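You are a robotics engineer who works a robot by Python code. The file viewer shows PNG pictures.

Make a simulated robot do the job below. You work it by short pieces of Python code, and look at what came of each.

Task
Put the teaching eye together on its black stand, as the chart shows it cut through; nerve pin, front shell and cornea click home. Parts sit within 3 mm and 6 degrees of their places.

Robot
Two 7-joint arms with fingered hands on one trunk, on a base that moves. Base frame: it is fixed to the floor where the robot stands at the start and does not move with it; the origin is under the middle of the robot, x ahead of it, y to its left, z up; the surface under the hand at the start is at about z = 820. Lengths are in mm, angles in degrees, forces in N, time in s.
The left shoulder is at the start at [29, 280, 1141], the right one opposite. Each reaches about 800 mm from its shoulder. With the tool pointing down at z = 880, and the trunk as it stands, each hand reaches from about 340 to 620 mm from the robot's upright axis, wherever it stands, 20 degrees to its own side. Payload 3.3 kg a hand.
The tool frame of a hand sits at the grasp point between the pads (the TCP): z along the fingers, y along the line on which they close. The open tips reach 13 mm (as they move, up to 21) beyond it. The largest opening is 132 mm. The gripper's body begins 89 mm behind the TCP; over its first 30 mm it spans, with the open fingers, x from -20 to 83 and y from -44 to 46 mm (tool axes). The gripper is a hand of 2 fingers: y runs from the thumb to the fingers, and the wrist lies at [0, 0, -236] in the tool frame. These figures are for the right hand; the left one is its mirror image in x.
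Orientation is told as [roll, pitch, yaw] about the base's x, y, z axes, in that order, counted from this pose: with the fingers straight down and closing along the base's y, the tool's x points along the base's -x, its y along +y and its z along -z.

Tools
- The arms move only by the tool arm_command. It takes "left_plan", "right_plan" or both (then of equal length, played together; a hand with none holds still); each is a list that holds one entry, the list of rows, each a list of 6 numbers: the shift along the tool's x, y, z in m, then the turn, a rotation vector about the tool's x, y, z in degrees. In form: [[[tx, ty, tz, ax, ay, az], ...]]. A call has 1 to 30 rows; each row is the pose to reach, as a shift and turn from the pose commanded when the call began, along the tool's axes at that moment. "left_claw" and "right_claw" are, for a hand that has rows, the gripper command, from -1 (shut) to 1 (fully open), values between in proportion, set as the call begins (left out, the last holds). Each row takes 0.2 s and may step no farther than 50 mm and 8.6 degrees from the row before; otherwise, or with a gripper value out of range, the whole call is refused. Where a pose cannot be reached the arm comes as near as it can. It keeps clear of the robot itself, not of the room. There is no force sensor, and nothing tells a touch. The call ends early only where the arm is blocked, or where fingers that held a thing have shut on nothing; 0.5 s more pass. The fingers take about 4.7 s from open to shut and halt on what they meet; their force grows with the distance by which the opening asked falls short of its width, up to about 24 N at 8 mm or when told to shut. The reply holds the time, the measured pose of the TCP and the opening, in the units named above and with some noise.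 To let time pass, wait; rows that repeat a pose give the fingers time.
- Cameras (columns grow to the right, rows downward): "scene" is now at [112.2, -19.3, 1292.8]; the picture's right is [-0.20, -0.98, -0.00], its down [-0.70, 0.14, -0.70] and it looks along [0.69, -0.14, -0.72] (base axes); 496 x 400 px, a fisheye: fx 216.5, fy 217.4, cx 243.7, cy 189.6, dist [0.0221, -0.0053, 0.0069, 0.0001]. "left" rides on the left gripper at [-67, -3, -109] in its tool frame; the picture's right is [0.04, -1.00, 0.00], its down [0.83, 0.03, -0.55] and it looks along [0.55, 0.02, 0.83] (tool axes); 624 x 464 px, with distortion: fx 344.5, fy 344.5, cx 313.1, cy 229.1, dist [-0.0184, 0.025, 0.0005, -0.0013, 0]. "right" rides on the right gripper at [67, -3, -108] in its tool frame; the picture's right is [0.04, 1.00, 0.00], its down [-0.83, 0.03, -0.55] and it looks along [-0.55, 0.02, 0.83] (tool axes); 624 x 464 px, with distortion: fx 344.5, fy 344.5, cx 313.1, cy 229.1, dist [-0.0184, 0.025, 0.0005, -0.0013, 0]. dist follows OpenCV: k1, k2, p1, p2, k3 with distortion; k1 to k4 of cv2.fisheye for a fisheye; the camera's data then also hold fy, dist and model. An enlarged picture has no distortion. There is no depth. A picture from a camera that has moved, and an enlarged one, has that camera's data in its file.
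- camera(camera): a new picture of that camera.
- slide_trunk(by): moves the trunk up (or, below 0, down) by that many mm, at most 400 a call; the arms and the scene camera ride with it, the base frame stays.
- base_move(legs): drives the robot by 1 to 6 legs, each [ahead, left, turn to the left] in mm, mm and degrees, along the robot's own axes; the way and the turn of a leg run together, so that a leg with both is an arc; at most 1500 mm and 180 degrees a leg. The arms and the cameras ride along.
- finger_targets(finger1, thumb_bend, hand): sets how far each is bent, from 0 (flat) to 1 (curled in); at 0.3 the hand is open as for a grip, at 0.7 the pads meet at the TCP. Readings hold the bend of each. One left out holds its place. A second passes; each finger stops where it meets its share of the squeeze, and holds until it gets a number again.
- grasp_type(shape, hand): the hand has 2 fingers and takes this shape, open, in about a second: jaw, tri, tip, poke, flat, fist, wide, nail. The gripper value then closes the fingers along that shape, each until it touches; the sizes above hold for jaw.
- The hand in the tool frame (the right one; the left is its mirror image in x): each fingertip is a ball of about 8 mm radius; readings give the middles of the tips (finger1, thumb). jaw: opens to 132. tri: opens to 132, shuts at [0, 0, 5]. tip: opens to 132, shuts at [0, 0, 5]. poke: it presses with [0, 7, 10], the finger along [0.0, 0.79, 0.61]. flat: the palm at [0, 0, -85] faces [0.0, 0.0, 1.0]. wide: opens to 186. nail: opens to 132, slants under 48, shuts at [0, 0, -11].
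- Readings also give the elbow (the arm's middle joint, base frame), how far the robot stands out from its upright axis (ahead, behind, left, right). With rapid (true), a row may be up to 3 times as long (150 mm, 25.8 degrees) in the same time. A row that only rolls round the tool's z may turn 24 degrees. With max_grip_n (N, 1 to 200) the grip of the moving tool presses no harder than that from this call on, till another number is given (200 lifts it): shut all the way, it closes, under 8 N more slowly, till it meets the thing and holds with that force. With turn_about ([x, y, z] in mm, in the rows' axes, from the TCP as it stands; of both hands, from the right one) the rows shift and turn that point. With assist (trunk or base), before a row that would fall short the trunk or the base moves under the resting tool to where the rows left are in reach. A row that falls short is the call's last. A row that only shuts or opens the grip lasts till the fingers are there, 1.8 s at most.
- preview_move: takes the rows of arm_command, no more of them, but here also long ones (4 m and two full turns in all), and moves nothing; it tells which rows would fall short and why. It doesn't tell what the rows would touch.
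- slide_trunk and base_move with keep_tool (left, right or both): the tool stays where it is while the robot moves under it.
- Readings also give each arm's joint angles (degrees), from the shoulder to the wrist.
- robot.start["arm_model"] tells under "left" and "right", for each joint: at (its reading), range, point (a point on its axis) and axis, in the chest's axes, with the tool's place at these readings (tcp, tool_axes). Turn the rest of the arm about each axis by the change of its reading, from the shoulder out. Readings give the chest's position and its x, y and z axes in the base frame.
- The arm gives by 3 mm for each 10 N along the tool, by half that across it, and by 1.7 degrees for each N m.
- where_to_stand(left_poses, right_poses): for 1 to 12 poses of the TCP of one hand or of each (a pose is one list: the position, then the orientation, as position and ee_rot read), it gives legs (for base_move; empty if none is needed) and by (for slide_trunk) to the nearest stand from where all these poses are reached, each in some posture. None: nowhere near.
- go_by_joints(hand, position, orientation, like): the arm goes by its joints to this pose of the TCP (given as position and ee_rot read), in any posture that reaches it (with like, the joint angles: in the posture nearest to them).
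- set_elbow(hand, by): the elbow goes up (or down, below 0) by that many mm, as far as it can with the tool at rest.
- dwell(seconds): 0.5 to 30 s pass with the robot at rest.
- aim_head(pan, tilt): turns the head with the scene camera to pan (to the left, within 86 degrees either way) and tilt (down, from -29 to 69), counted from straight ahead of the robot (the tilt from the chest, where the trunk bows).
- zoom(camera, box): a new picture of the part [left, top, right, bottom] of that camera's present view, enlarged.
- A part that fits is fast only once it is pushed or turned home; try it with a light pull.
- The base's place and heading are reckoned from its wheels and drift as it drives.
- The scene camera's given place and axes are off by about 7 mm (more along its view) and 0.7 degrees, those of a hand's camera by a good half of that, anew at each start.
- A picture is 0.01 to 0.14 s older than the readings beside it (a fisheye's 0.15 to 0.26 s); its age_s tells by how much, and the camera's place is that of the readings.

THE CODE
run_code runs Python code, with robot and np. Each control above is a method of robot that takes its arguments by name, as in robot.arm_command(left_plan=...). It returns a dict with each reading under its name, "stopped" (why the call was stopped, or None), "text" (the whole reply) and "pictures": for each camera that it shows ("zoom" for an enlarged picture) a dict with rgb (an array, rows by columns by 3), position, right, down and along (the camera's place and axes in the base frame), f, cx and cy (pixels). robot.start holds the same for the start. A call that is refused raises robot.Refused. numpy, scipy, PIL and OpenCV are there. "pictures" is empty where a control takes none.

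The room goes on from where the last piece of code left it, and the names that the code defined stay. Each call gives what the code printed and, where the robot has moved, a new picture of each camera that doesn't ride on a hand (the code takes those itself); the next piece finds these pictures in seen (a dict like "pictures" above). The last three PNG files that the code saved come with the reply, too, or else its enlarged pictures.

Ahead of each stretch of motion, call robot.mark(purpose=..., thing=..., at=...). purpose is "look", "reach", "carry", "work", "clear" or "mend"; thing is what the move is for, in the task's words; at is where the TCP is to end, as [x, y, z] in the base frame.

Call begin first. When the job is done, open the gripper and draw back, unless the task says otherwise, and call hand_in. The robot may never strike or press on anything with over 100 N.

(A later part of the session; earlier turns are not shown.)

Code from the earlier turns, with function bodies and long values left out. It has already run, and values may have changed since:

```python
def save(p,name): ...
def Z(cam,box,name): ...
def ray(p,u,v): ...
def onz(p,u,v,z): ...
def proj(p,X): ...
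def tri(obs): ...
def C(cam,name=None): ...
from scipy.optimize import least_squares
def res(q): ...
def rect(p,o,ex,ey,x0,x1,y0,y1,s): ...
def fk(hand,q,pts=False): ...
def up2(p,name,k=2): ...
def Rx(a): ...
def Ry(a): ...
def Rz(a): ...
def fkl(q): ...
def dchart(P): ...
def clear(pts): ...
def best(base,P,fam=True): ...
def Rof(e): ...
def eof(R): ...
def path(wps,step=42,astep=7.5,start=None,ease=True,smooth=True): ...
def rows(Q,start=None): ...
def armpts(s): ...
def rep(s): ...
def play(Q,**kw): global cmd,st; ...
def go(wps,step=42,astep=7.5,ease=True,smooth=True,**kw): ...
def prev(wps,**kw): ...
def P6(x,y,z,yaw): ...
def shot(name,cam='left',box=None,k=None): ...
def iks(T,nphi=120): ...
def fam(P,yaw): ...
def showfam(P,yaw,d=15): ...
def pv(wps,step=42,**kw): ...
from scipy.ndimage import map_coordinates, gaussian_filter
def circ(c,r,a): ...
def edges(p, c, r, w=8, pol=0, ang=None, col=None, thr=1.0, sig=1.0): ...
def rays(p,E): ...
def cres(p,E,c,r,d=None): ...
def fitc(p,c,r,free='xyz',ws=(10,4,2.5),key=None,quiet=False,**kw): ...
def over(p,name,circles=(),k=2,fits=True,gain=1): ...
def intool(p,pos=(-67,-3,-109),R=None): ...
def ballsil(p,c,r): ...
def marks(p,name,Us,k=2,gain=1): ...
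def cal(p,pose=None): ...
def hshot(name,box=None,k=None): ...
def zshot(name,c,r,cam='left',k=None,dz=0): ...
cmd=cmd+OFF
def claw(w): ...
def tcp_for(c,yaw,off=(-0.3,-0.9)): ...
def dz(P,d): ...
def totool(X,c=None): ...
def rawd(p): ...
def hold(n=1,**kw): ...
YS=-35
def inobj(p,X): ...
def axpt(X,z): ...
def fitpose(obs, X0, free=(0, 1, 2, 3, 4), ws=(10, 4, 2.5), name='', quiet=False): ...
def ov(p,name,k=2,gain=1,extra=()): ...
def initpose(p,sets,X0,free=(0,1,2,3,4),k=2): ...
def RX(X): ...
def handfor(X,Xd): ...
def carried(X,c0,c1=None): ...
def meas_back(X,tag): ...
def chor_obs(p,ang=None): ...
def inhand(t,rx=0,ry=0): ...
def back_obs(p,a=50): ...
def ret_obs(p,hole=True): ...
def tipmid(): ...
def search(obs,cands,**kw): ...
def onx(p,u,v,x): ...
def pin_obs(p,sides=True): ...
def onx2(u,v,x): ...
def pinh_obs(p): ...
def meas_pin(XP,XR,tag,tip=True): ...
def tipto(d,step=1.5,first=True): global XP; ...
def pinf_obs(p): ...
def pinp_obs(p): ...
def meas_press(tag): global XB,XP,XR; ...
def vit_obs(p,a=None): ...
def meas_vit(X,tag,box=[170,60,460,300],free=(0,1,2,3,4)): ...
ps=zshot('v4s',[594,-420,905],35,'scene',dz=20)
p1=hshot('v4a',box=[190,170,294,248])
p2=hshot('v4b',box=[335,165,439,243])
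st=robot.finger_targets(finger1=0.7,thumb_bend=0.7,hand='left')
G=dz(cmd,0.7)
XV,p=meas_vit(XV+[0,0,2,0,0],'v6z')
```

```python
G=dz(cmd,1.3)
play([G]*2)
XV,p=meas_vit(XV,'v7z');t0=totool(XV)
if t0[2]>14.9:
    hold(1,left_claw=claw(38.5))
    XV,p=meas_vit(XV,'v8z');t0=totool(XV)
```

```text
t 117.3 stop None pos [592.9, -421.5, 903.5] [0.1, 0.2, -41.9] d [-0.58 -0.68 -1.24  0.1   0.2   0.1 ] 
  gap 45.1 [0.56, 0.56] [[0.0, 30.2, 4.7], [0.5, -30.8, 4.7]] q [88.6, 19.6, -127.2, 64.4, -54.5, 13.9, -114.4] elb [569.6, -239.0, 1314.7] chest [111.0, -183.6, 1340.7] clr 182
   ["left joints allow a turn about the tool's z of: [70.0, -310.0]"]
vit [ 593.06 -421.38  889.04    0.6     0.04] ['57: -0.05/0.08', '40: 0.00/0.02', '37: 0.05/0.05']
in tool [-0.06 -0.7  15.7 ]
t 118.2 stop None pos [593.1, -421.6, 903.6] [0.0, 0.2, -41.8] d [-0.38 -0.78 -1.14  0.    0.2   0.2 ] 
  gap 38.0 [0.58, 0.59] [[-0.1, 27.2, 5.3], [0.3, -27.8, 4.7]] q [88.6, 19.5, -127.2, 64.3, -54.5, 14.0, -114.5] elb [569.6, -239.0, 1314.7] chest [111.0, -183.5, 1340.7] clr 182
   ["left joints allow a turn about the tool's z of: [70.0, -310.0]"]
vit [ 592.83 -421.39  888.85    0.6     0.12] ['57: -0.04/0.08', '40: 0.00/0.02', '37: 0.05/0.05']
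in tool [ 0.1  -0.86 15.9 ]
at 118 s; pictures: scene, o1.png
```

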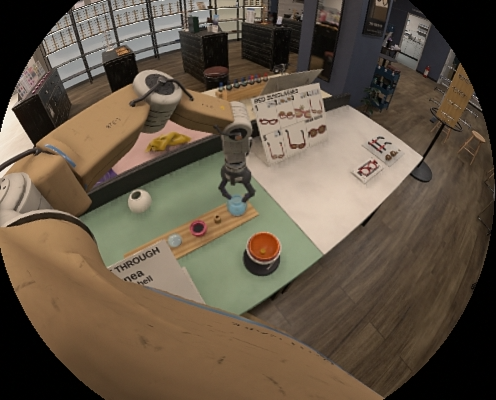

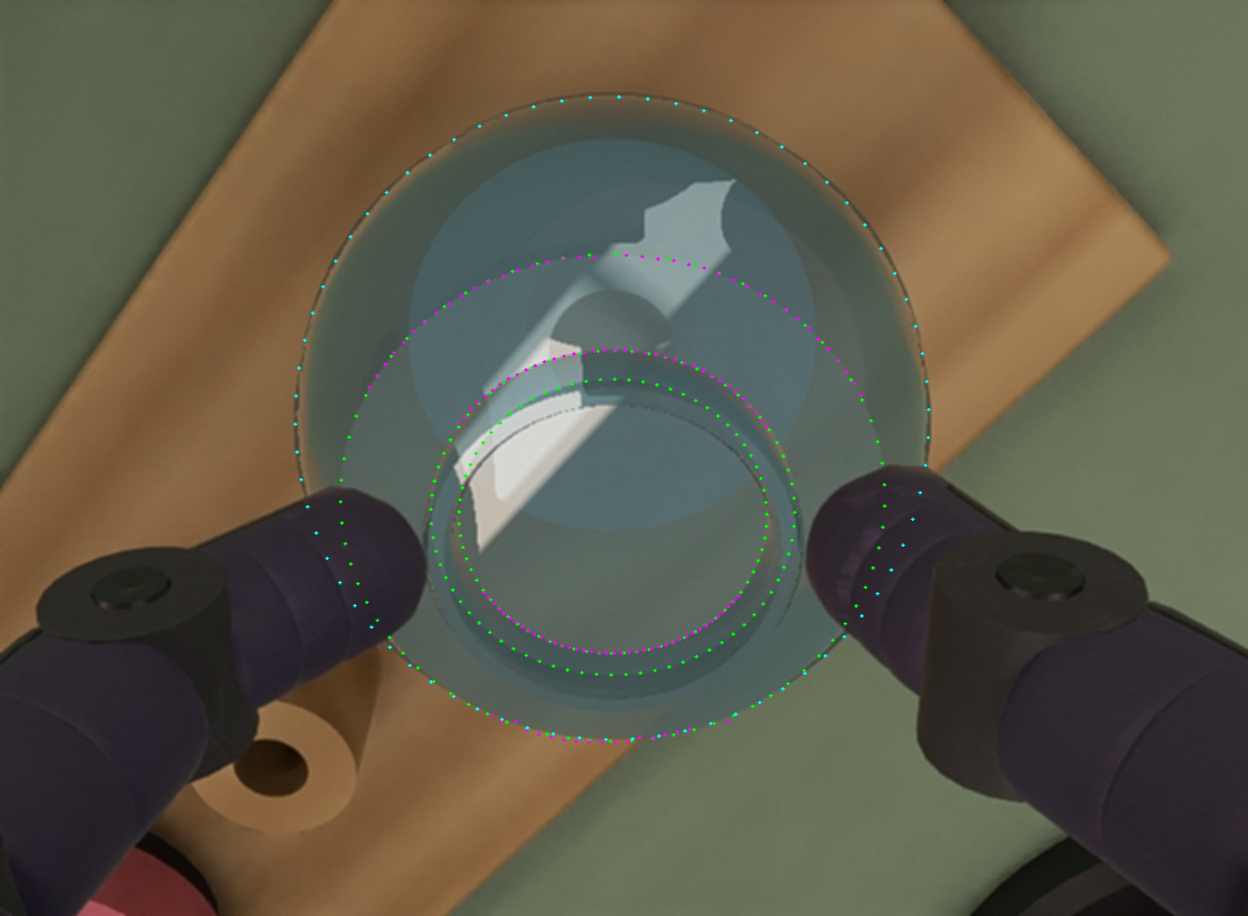

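```python
robot.mark(purpose='reach',thing='vitreous ball',at=[593.,-421.,903.])
G=dz(cmd,-1.6)
play([G]*2)
XV,p=meas_vit(XV,'v9z');t0=totool(XV)
if t0[2]<15.1:
    hold(1,left_claw=-1,max_grip_n=13)
    XV,p=meas_vit(XV,'v10z');t0=totool(XV)
    if 30<st['left_finger_gap']<37.5 and t0[2]<15.5:
        robot.mark(purpose='carry',thing='vitreous ball',at=[395.,-407.,949.])
        c0=cmd.copy();go([dz(cmd,6)],step=2)
        XV,p=meas_vit(carried(XV,c0),'v11z')
```

```text
t 118.8 stop None pos [593.0, -422.0, 903.2] [0.1, 0.2, -41.8] d [-0.48 -1.18  0.06  0.1   0.2   0.2 ] 
  gap 39.2 [0.58, 0.59] [[-0.3, 27.4, 5.0], [0.3, -27.8, 4.7]] q [88.5, 19.3, -127.3, 63.9, -54.5, 14.1, -114.5] elb [574.6, -243.0, 1318.5] chest [110.7, -183.3, 1340.7] clr 182
   ["left joints allow a turn about the tool's z of: [70.0, -320.0]"]
vit [ 593.03 -420.92  887.81    0.48    0.05] ['57: -0.05/0.08', '40: 0.01/0.02', '37: 0.05/0.05']
in tool [ 0.27 -0.38 15.33]
at 119 s; pictures: scene, o1.png
```

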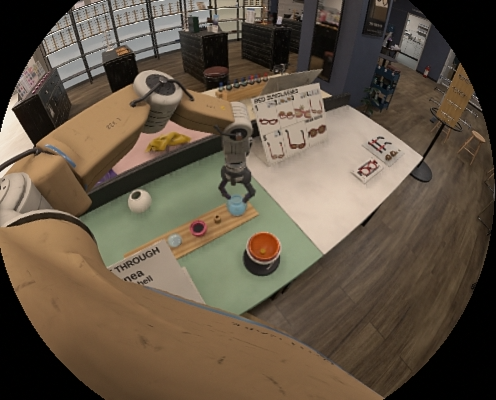

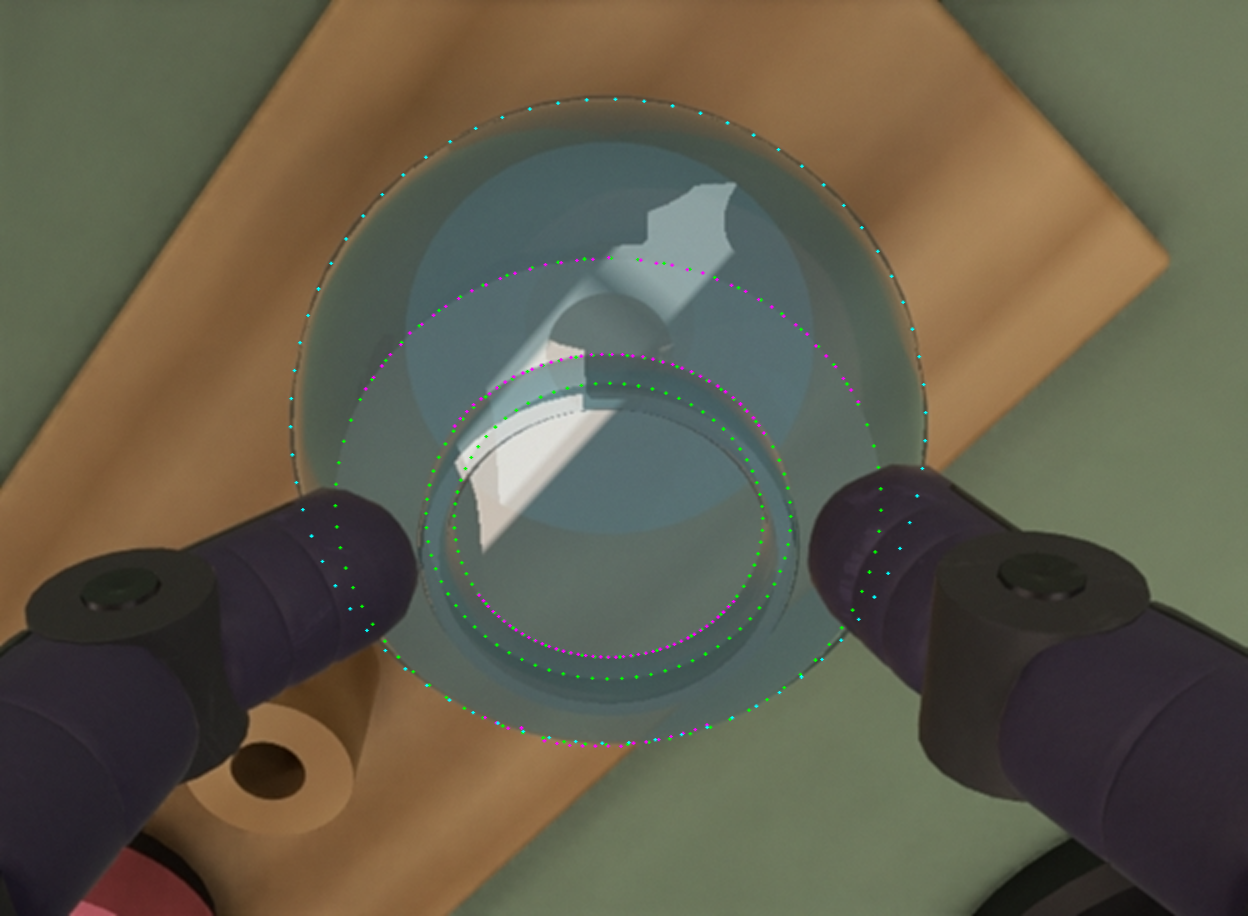

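```python
G=dz(cmd,-0.5)
play([G]*4,left_claw=-1,max_grip_n=13)
XV,p=meas_vit(XV,'v10z');t0=totool(XV)
if 30<st['left_finger_gap']<37.5 and t0[2]<16:
    robot.mark(purpose='carry',thing='vitreous ball',at=[395.,-407.,949.])
    c0=cmd.copy();go([dz(cmd,7)],step=2)
    XV,p=meas_vit(carried(XV,c0),'v11z')
```

```text
t 120.2 stop None pos [594.4, -421.0, 903.7] [0.1, 0.1, -41.8] d [ 0.92 -0.18  1.06  0.1   0.1   0.2 ] 
  gap 34.3 [0.6, 0.6] [[0.3, 24.7, 4.9], [0.0, -23.5, 4.3]] q [88.4, 19.2, -127.3, 63.7, -54.5, 14.2, -114.6] elb [571.3, -244.0, 1314.9] chest [110.5, -183.2, 1340.7] clr 181
   ["left joints allow a turn about the tool's z of: [70.0, -320.0]"]
vit [ 592.62 -420.56  887.29    0.59    0.08] ['53: -0.05/0.08', '40: 0.01/0.02', '37: 0.05/0.05']
in tool [ 0.82 -0.38 15.35]
t 121.7 stop None pos [593.9, -420.9, 909.1] [0.1, 0.2, -41.8] d [ 0.42 -0.08 -0.54  0.1   0.2   0.2 ] 
  gap 27.6 [0.64, 0.62] [[-0.1, 19.0, 4.0], [0.8, -19.1, 3.0]] q [89.3, 19.7, -127.0, 64.9, -55.1, 14.1, -114.3] elb [573.2, -242.8, 1322.1] chest [111.0, -183.3, 1340.7] clr 184
   ["left joints allow a turn about the tool's z of: [70.0, -310.0]"]
vit [ 591.14 -422.33  891.54    6.1     6.42] ['35: -0.14/0.16', '23: 0.05/0.08', '37: 0.06/0.06']
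in tool [ 0.73 -2.69 18.11]
at 122 s; pictures: scene, o1.png
```

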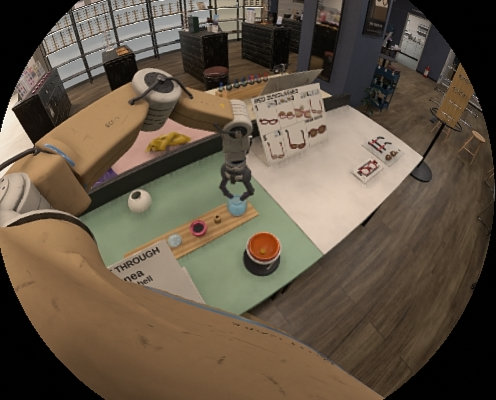

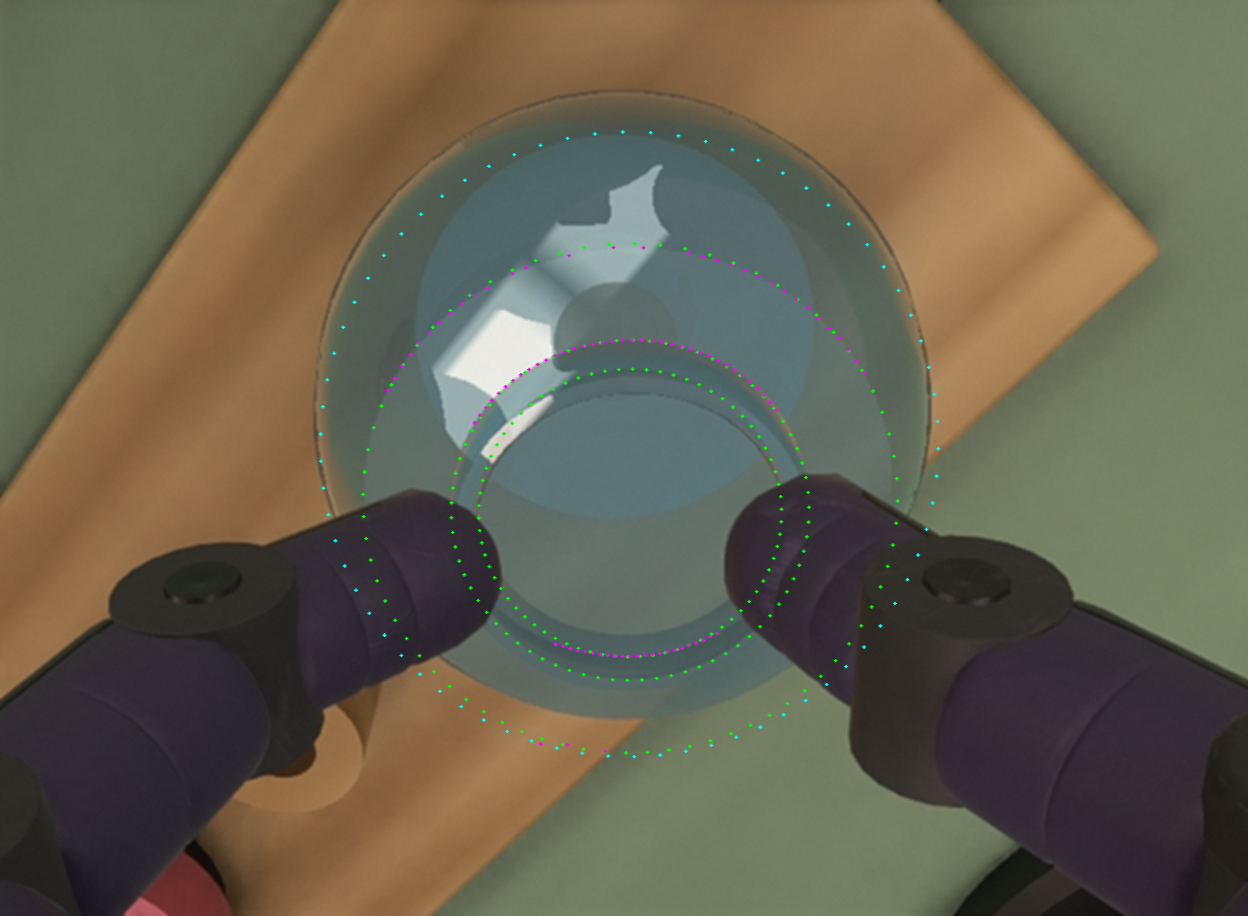

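```python
robot.mark(purpose='mend',thing='vitreous ball',at=[593.,-421.,871.])
G=dz(cmd,3)
play([G]*4+[dz(G,-1),dz(G,-2),dz(G,-4),dz(G,-6),dz(G,-8),dz(G,-10)],left_claw=claw(90),max_grip_n=13)
def sil_edges(p,c,r,w=8,keep=None):
    U=ballsil(p,c,r);n=ballsil(p,c,r*1.01)-U;n/=np.linalg.norm(n,axis=1)[:,None]
    im=gaussian_filter(p['rgb'].astype(float).mean(2),0.7);s=np.arange(-w,w+.01,0.25);out=[]
    for q,nn in zip(U,n):
        if nn[1]>(-0.05 if keep is None else keep):continue
        tt=np.array([-nn[1],nn[0]]);v=sum(map_coordinates(im,(q+s[:,None]*nn+o*tt).T[::-1],order=1) for o in(-2,-1,0,1,2))/5
        g=gaussian_filter(v,3,order=2);i=g[6:-6].argmax()+6;out.append(q+s[i]*nn)
    return np.array(out)
def fitball(p,c,r=37.95):
    c=np.array(c,float)
    for w in(14,6,4):
        d=rays(p,sil_edges(p,c,r,w));s=least_squares(lambda c:np.linalg.norm(np.cross(c-p['position'],d),axis=1)-r,c,loss='cauchy',f_scale=0.03*w);c=s.x
    print('ball',c,'in tool',totool(c),'mad %.2f'%np.median(abs(s.fun)));return c
XV,p=meas_vit(np.array([592.4,-421.5,888.7,0.5,0]),'v12z')
cb=fitball(p,axpt(XV,-24.8));print(XV[:3]-cb)
```

```text
t 124.0 stop None pos [593.7, -420.5, 902.4] [0.0, 0.2, -41.8] d [ 0.22  0.32 -0.24  0.    0.2   0.2 ] 
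  gap 88.2 [0.43, 0.44] [[0.3, 51.9, 4.8], [0.3, -53.1, 5.1]] q [88.3, 19.4, -127.2, 64.0, -54.4, 14.0, -114.6] elb [570.3, -241.6, 1314.4] chest [111.0, -183.6, 1340.7] clr 181
   ["left joints allow a turn about the tool's z of: [70.0, -320.0]"]
vit [ 592.61 -421.44  888.5     0.59    0.08] ['56: -0.04/0.06', '40: 0.00/0.02', '36: 0.05/0.05']
in tool [ 0.23 -1.04 14.14]
ball [ 592.67 -421.31  863.21] in tool [ 0.27 -0.91 39.43] mad 0.04
[-0.06 -0.13 25.29]
at 124 s; pictures: scene, o1.png
```

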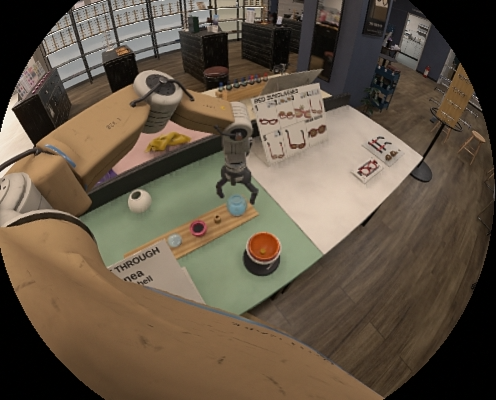

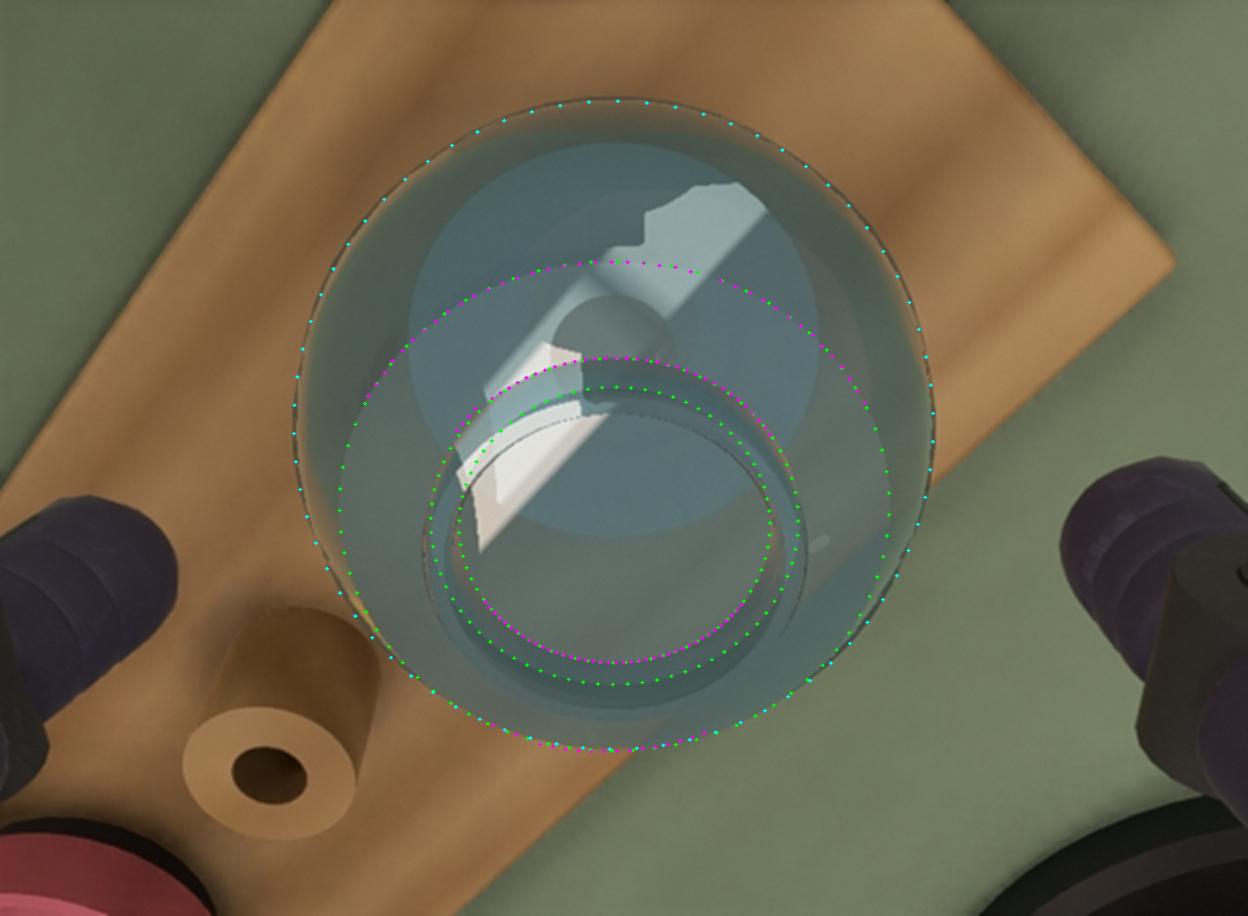

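```python
robot.mark(purpose='reach',thing='vitreous ball',at=[593.,-421.,871.])
G=tcp_for([XV[0],XV[1],XV[2]-25+7],-42,off=(0.3,-1.1))
go([G],step=7)
def vit_obs(p,a=None): return [(p,0,29.0,dict(col=[0,0,-1],ang=a or [(-60,60),(130,230)],thr=0.3)),(p,0,16.47,dict(pol=-1,ang=[(120,240)],thr=0.3,wmax=6)),(p,0,19.45,dict(col=[0,0,1],ang=[(-55,55)],thr=0.3,wmax=6))]
BX=[150,85,480,335]
XV,p=meas_vit(XV,'v13z',box=BX);cb=fitball(p,axpt(XV,-25));t=totool(axpt(XV,-25));print(t)
```

```text
t 125.6 stop None pos [594.9, -422.2, 870.3] [0.0, 0.2, -41.9] d [ 1.33 -1.38 -0.2   0.    0.2   0.1 ] 
  gap 88.2 [0.43, 0.44] [[-0.2, 53.0, 5.5], [0.3, -53.1, 5.1]] q [81.9, 17.3, -124.4, 55.7, -54.2, 12.8, -119.3] elb [559.5, -248.1, 1285.5] chest [111.1, -183.6, 1341.2] clr 161
   ["left joints allow a turn about the tool's z of: [70.0, -360.0]"]
vit [ 592.22 -420.3   888.54    0.59    0.07] ['64: -0.02/0.08', '40: -0.00/0.03', '36: 0.05/0.05']
in tool [  1.35  -0.51 -18.04]
ball [ 592.34 -420.19  863.33] in tool [ 1.34 -0.35  7.17] mad 0.04
[ 1.54 -0.34  6.96]
at 126 s; pictures: scene, o1.png
```

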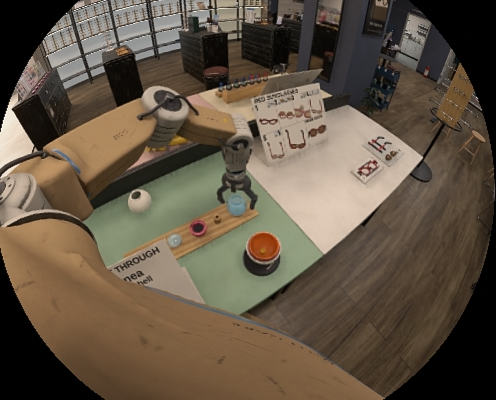

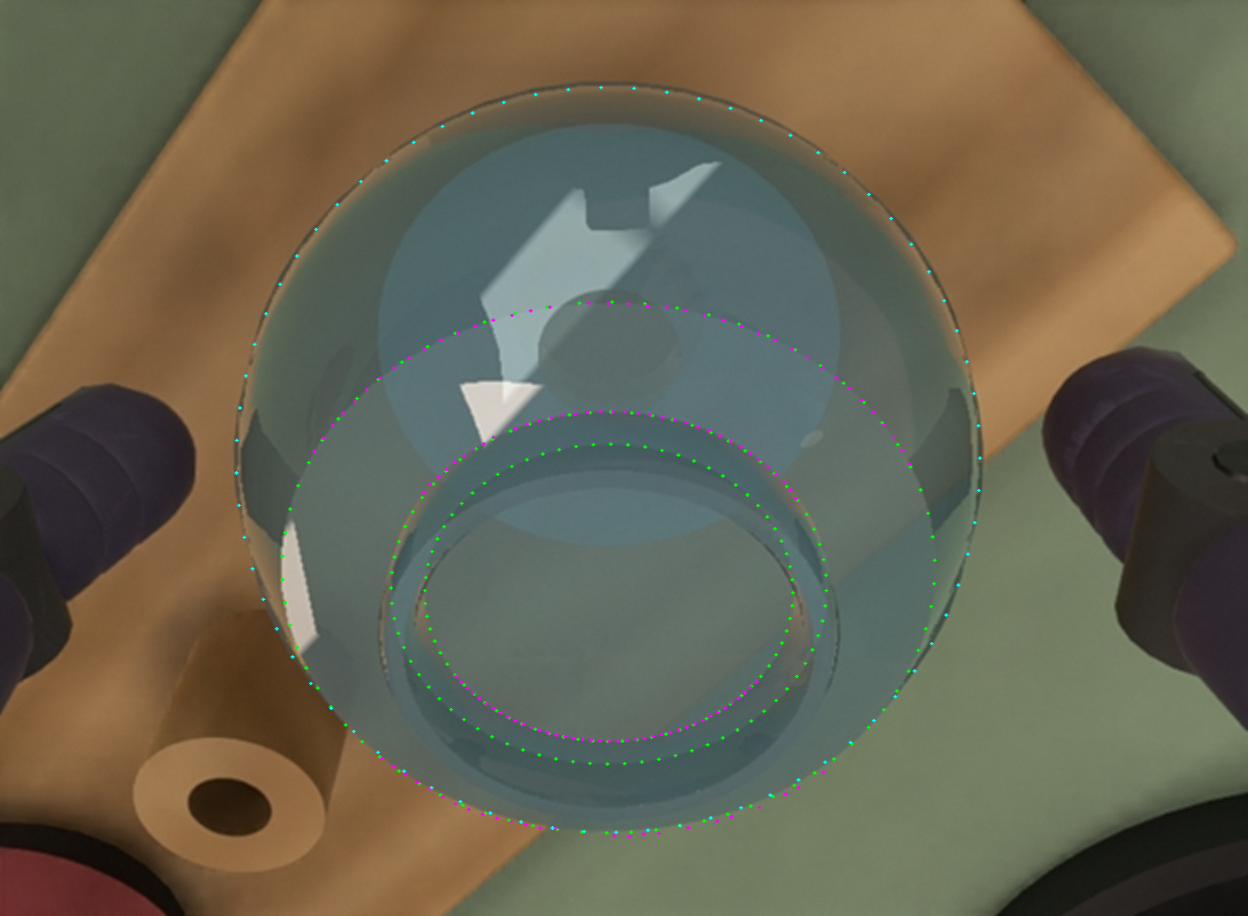

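```python
G=tcp_for([cb[0],cb[1],cmd[2]-0.4],-42,off=(0.1,-1.1))
play([G]*5,left_claw=-1,max_grip_n=9)
XV,p=meas_vit(XV,'v14z',box=BX);t0=totool(axpt(XV,-25));print(t0)
if 64<st['left_finger_gap']<75:
    robot.mark(purpose='carry',thing='vitreous ball',at=[395.,-407.,938.])
    c0=cmd.copy();go([dz(cmd,12)],step=4)
    XV,p=meas_vit(carried(XV,c0),'v15z',box=BX);t=totool(axpt(XV,-25));print(t);cb=fitball(p,axpt(XV,-25))
```

```text
t 127.0 stop None pos [592.9, -421.6, 870.5] [0.0, 0.1, -41.8] d [-0.25 -2.16  0.4   0.    0.1   0.2 ] 
  gap 71.9 [0.49, 0.48] [[0.1, 43.4, 5.2], [0.6, -45.1, 4.6]] q [81.9, 17.5, -124.4, 56.2, -54.2, 12.6, -119.1] elb [561.6, -245.3, 1286.2] chest [111.1, -183.5, 1341.1] clr 161
   ["left joints allow a turn about the tool's z of: [70.0, -360.0]"]
vit [ 591.41 -420.64  888.81    0.94   -0.09] ['66: -0.01/0.10', '40: -0.02/0.04', '37: 0.03/0.03']
in tool [  0.49  -2.05 -18.71]
[ 0.73 -1.72  6.29]
t 128.5 stop None pos [594.3, -420.1, 880.3] [0.0, 0.1, -41.8] d [ 1.15 -0.66 -1.8   0.    0.1   0.2 ] 
  gap 70.2 [0.49, 0.48] [[-0.2, 42.0, 4.9], [0.6, -45.1, 4.6]] q [83.7, 19.0, -123.7, 59.6, -55.4, 11.7, -118.2] elb [568.2, -242.9, 1295.8] chest [111.3, -183.8, 1341.1] clr 168
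   ["left joints allow a turn about the tool's z of: [70.0, -360.0]"]
vit [ 591.01 -420.65  900.7     0.83   -0.61] ['67: -0.01/0.12', '40: -0.02/0.03', '37: 0.04/0.05']
in tool [  0.78  -2.34 -18.6 ]
[ 0.83 -1.89  6.39]
ball [ 591.54 -420.55  875.74] in tool [ 0.45 -1.91  6.36] mad 0.03
at 128 s; pictures: scene, o1.png
```

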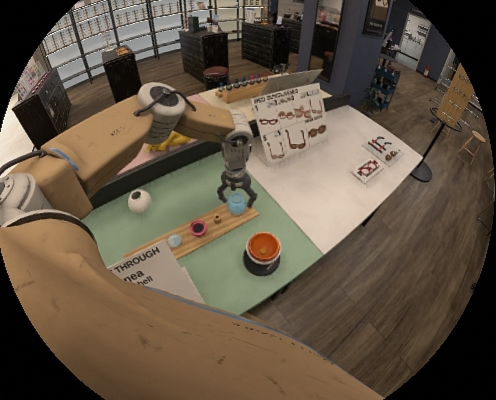

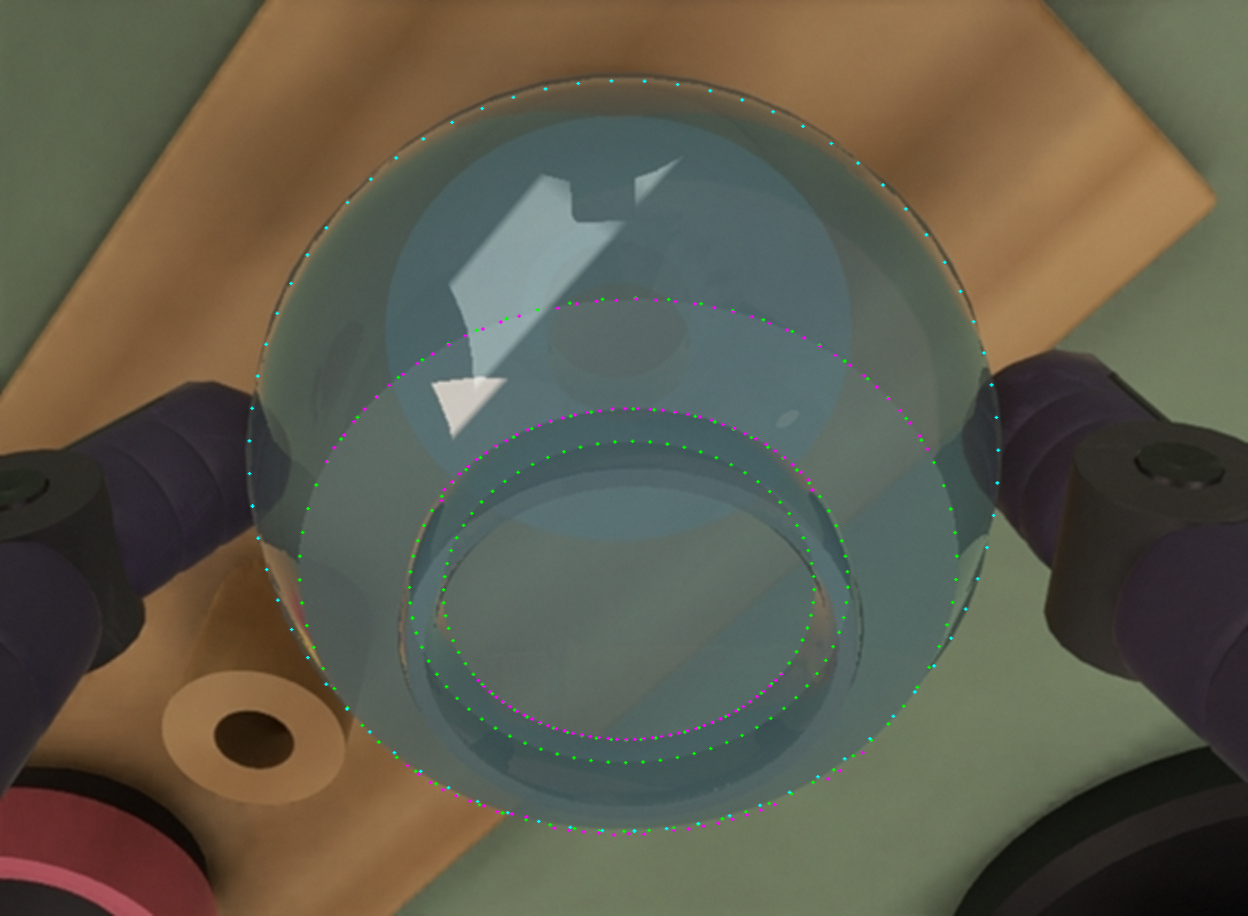

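```python
G=tcp_for([394.2,-407.3,978],YS,off=(0.5,-1.9))
c0=cmd.copy();go([P6(580,-419,930,-42),P6(500,-413,977,-38),G],step=16)
XV,p=meas_vit(carried(XV,c0),'v16z',box=BX);t=totool(axpt(XV,-25));print(t);cb=fitball(p,axpt(XV,-25))
pw=hshot('v16w',box=[170,0,460,215])
XB=fitpose([(pw,0,50,dict(col=[-1,0,0],ang=[(-65,65)]))]+back_obs(pw)[1:]+[(pw,11.7,38.97,dict(col=[0,1,1],ang=[(-50,50)],wmax=6))],[394.2,-407.3,910.3,0.3,-0.1],free=(0,1,2),name='back',ws=(14,5,2.5));ov(pw,'o2.png')
```

```text
t 132.9 stop None pos [395.9, -406.5, 978.4] [-0.3, 0.0, -34.9] d [ 0.2  -0.47  0.4  -0.3   0.    0.1 ] 
  gap 70.0 [0.49, 0.48] [[-0.2, 42.0, 4.9], [0.6, -45.1, 4.6]] q [94.9, 10.7, -110.6, 101.2, -69.5, 0.5, -67.5] elb [534.8, -278.8, 1354.8] chest [110.5, -183.5, 1340.7] clr 185
   ["left joints allow a turn about the tool's z of: [110.0, -240.0]"]
vit [ 393.86 -407.63  996.97    0.42   -1.08] ['74: -0.03/0.03', '40: 0.04/0.04', '37: 0.10/0.10']
in tool [  0.59  -2.37 -18.97]
[ 0.31 -1.95  6.02]
ball [ 394.32 -407.34  969.9 ] in tool [ 0.38 -1.86  8.1 ] mad 0.07
back [ 394.27 -407.06  910.9     0.3    -0.1 ] ['44: -0.01/0.03', '34: 0.18/0.22', '20: 0.12/0.38', '34: -0.01/0.04']
at 133 s; pictures: scene, o1.png, o2.png
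```

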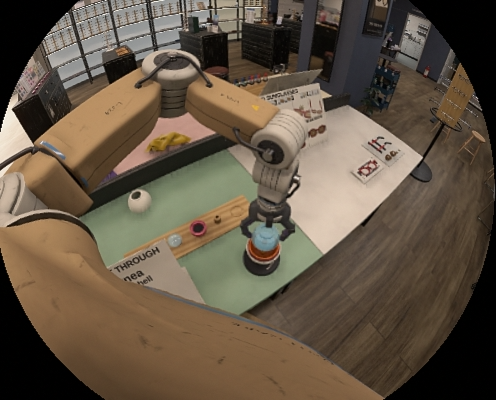

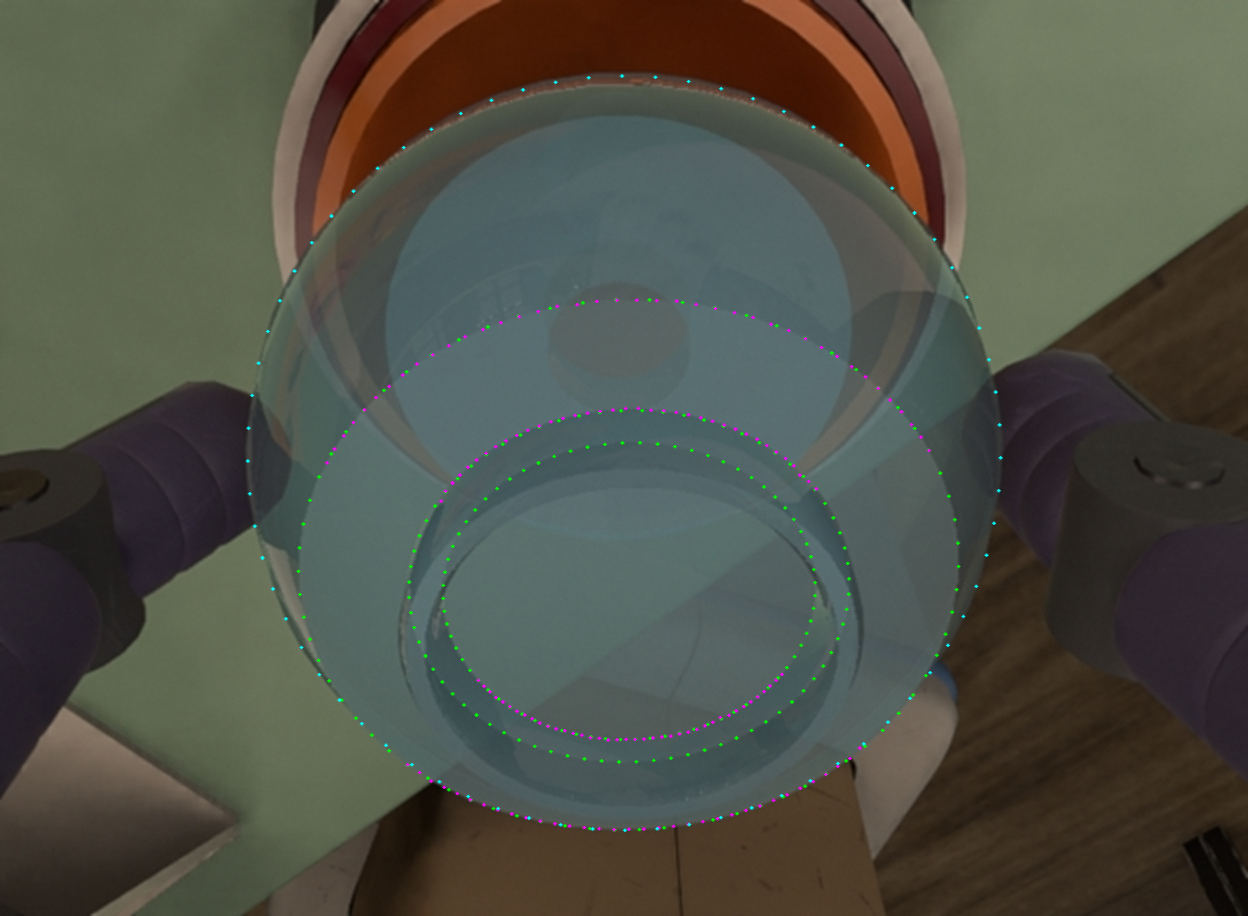

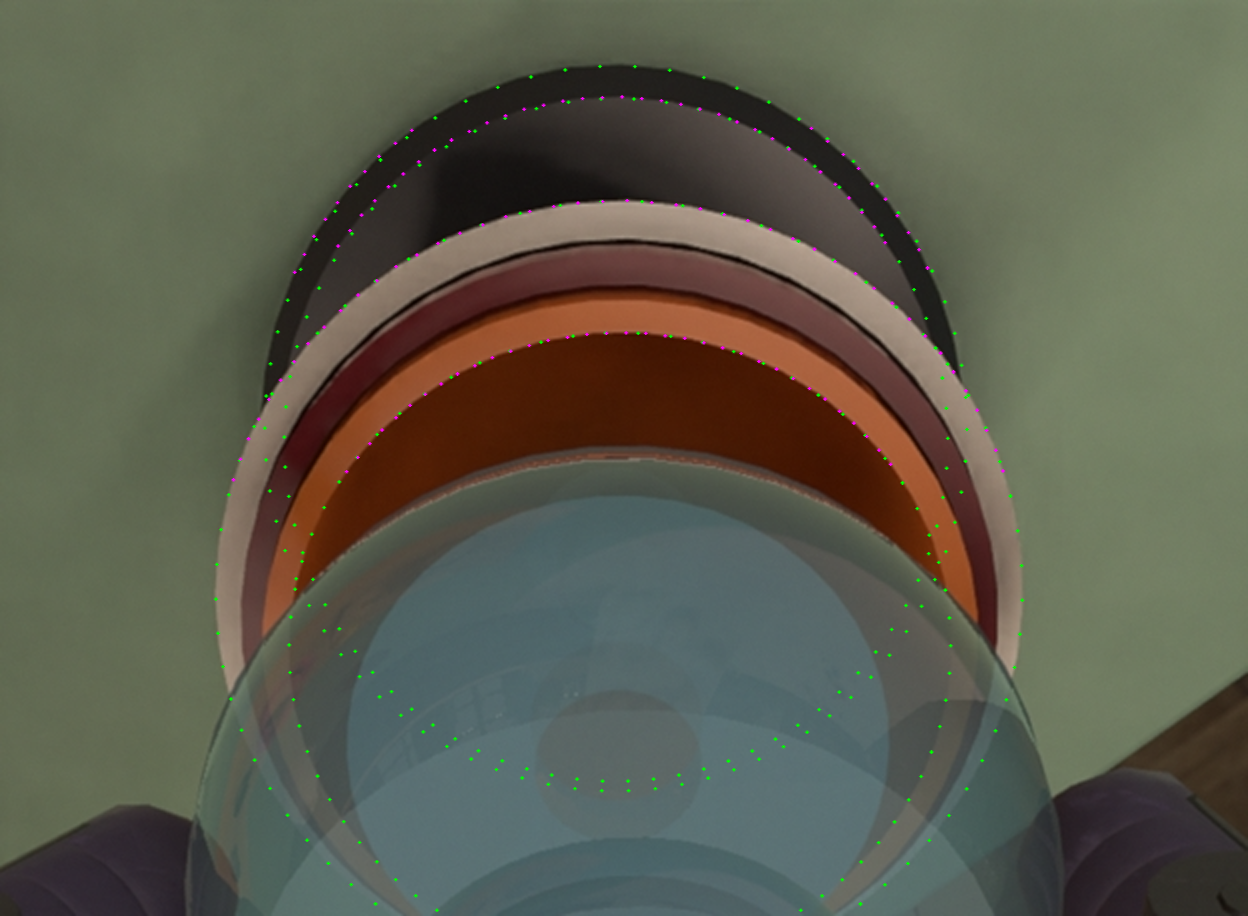

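```python
def meas_asm(X,tag,box=[150,0,480,250],a=65,free=(0,1,2,3,4)):
    pw=hshot(tag,box=box)
    X=fitpose([(pw,0,50,dict(col=[-1,0,0],ang=[(-a,a)]))]+back_obs(pw)[1:],X,free=(0,1,2),name='back',ws=(14,5,2.5),quiet=True)
    X=fitpose([(pw,0,50,dict(col=[-1,0,0],ang=[(-a,a)]))]+back_obs(pw)[1:],X,free=free,name='back',ws=(5,2.5));ov(pw,'o2.png');return X,pw
XB,pw=meas_asm(XB,'v16w')
G=handfor(XV,np.r_[axpt(XB,27+18.8+9)+[0,0.3,0],XB[3:]]);c0=cmd.copy();go([dz(G,12),G],step=8)
XV,p=meas_vit(carried(XV,c0),'v17z',box=BX);XB,pw=meas_asm(XB,'v17w',a=70);e=axpt(XV,-25)-axpt(XB,axpt(XV,-25)[2]-XB[2]);print(e,XV[3:]-XB[3:],cmd[2]-XB[2])
if np.linalg.norm(e[:2])<2.5:
    G=cmd+[-e[0],-e[1]+0.3,XB[2]+27-cmd[2],0,0,0];c0=cmd.copy();go([dz(G,5),G],step=3)
    XV,p=meas_vit(carried(XV,c0),'v18z',box=BX);XB,pw=meas_asm(XB,'v18w',a=70);e=axpt(XV,-25)-axpt(XB,axpt(XV,-25)[2]-XB[2]);print(e,XV[3:]-XB[3:],cmd[2]-XB[2])
```

```text
back [ 394.25 -407.06  910.7     0.54   -0.45] ['44: -0.00/0.03', '32: 0.02/0.03', '20: -0.05/0.05']
t 134.2 stop None pos [396.7, -406.8, 947.1] [-0.3, 0.6, -34.9] d [ 1.24 -1.17  0.59 -0.04  0.01  0.1 ] 
  gap 70.0 [0.49, 0.48] [[-0.2, 42.0, 4.9], [0.6, -45.1, 4.6]] q [90.8, 9.9, -112.9, 97.3, -66.9, -2.0, -70.5] elb [534.4, -277.3, 1334.1] chest [110.5, -183.6, 1340.6] clr 182
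   ["left joints allow a turn about the tool's z of: [110.0, -250.0]"]
vit [ 393.8  -407.26  965.45    0.65   -0.47] ['73: -0.02/0.03', '39: 0.02/0.02', '34: 0.09/0.09']
in tool [  0.62  -2.37 -18.92]
back [ 393.3  -407.13  910.43    0.31   -0.21] ['47: -0.00/0.02', '32: 0.03/0.03', '20: -0.04/0.04']
[0.81 0.32 0.  ] [ 0.34 -0.25] 36.07809792310604
t 135.6 stop None pos [395.0, -406.1, 937.0] [-0.2, 0.6, -34.7] d [ 0.35 -0.45 -0.43  0.06  0.01  0.3 ] 
  gap 70.0 [0.49, 0.48] [[-0.2, 42.0, 4.9], [0.6, -45.1, 4.6]] q [89.5, 9.5, -113.6, 96.2, -66.0, -2.9, -71.1] elb [532.4, -279.6, 1328.5] chest [110.5, -183.5, 1340.6] clr 181
   ["left joints allow a turn about the tool's z of: [110.0, -250.0]"]
vit [ 393.01 -407.29  956.42    0.55   -0.48] ['73: -0.03/0.04', '40: 0.02/0.02', '37: 0.14/0.14']
in tool [  0.59  -2.37 -18.97]
back [ 393.3  -407.22  910.97    0.35   -0.23] ['47: -0.00/0.03', '30: 0.02/0.03', '20: -0.04/0.04']
[0.   0.29 0.  ] [ 0.19 -0.24] 26.464338951939908
at 136 s; pictures: scene, o1.png, o2.png
```

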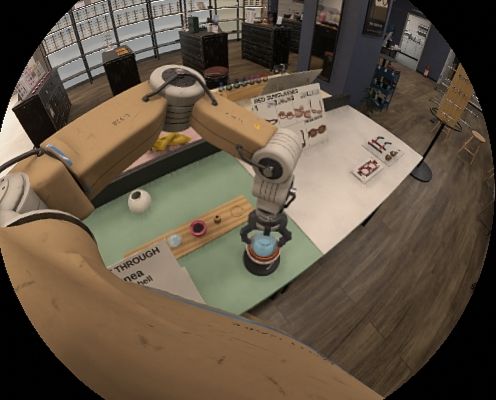

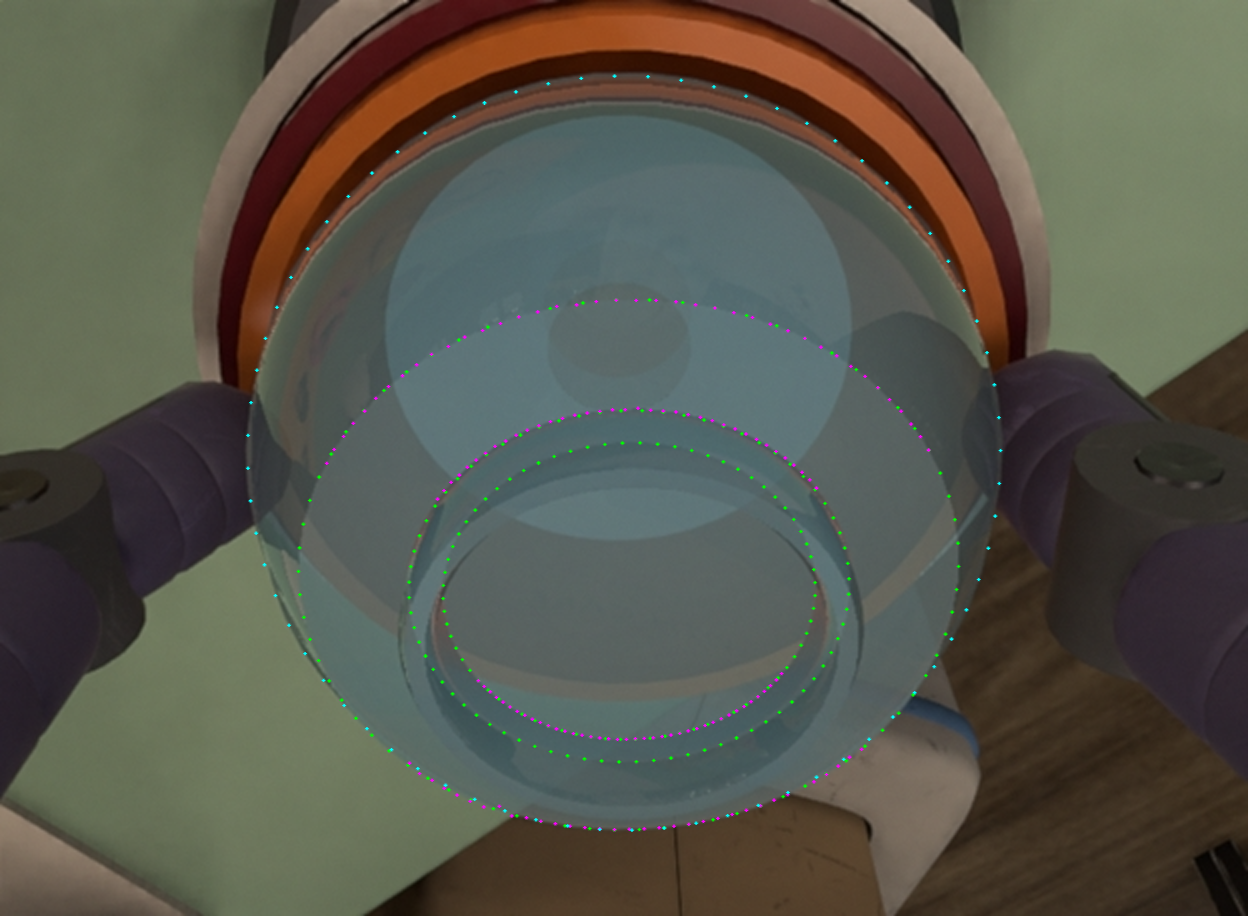

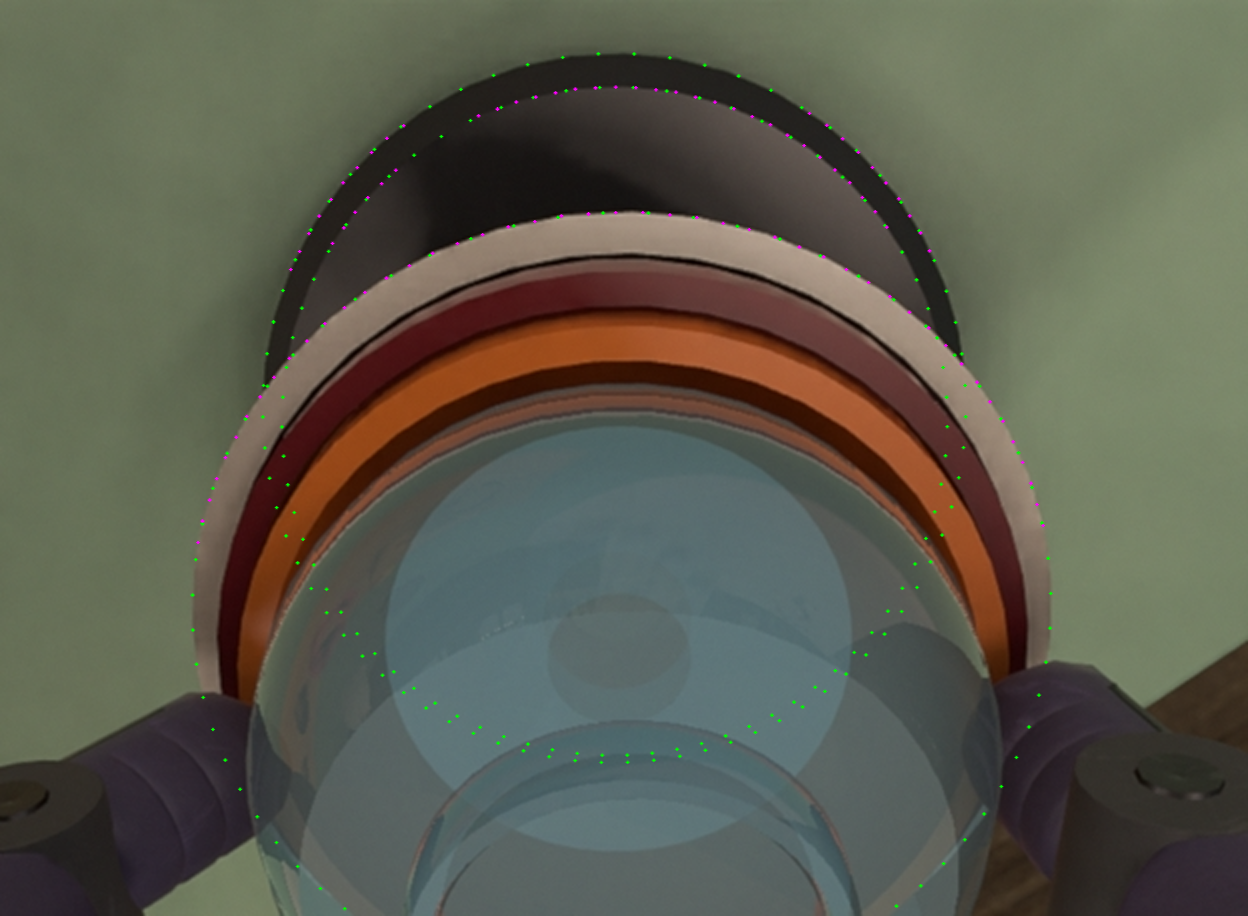

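```python
robot.mark(purpose='clear',thing='vitreous ball',at=[395.,-406.,975.])
hold(1,left_claw=claw(90))
go([P6(395,-406,975,YS)],step=14)
XB,pw=meas_asm(XB,'v19w',a=100)
def vit_obs2(p): return [(p,0,29.0,dict(ang=[(-80,80),(130,230)],thr=0.3,wmax=6)),(p,0,16.47,dict(ang=[(120,240)],thr=0.3,wmax=4)),(p,0,19.45,dict(ang=[(-55,55)],thr=0.3,wmax=4))]
p=zshot('v19z',axpt(XB,25),40,dz=15)
XV=fitpose(vit_obs2(p),np.r_[axpt(XB,24.7),XB[3:]],name='vit',ws=(6,4,2.5));print(XV[:3]-axpt(XB,24.7),XV[3:]-XB[3:]);ov(p,'o1.png',gain=1.3)
```

```text
t 136.7 stop None pos [396.2, -406.0, 938.7] [-0.1, 0.5, -34.9] d [ 1.55 -0.35  1.27  0.16 -0.09  0.1 ] 
  gap 87.3 [0.43, 0.44] [[0.2, 54.0, 6.0], [-0.2, -54.1, 5.3]] q [89.6, 9.6, -113.5, 96.3, -66.1, -2.8, -71.1] elb [532.4, -279.6, 1328.5] chest [110.4, -183.4, 1340.7] clr 181
   ["left joints allow a turn about the tool's z of: [110.0, -250.0]"]
t 137.9 stop None pos [395.2, -407.3, 976.3] [-0.2, 0.1, -34.9] d [ 0.2 -1.3  1.3 -0.2  0.1  0.1] 
  gap 87.6 [0.43, 0.44] [[0.2, 54.0, 6.0], [-0.2, -54.1, 5.3]] q [94.3, 10.6, -110.4, 100.8, -69.7, 0.0, -67.8] elb [534.5, -276.2, 1354.8] chest [110.3, -183.4, 1340.7] clr 185
   ["left joints allow a turn about the tool's z of: [110.0, -240.0]"]
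back [ 393.5  -406.63  910.41    0.61   -0.39] ['67: -0.00/0.03', '32: 0.03/0.03', '20: -0.05/0.05']
vit [ 392.85 -406.54  934.16    0.71    0.14] ['87: -0.03/0.06', '40: 0.01/0.02', '37: 0.06/0.06']
[-0.49  0.35 -0.95] [0.1  0.53]
at 138 s; pictures: scene, o2.png, o1.png
```

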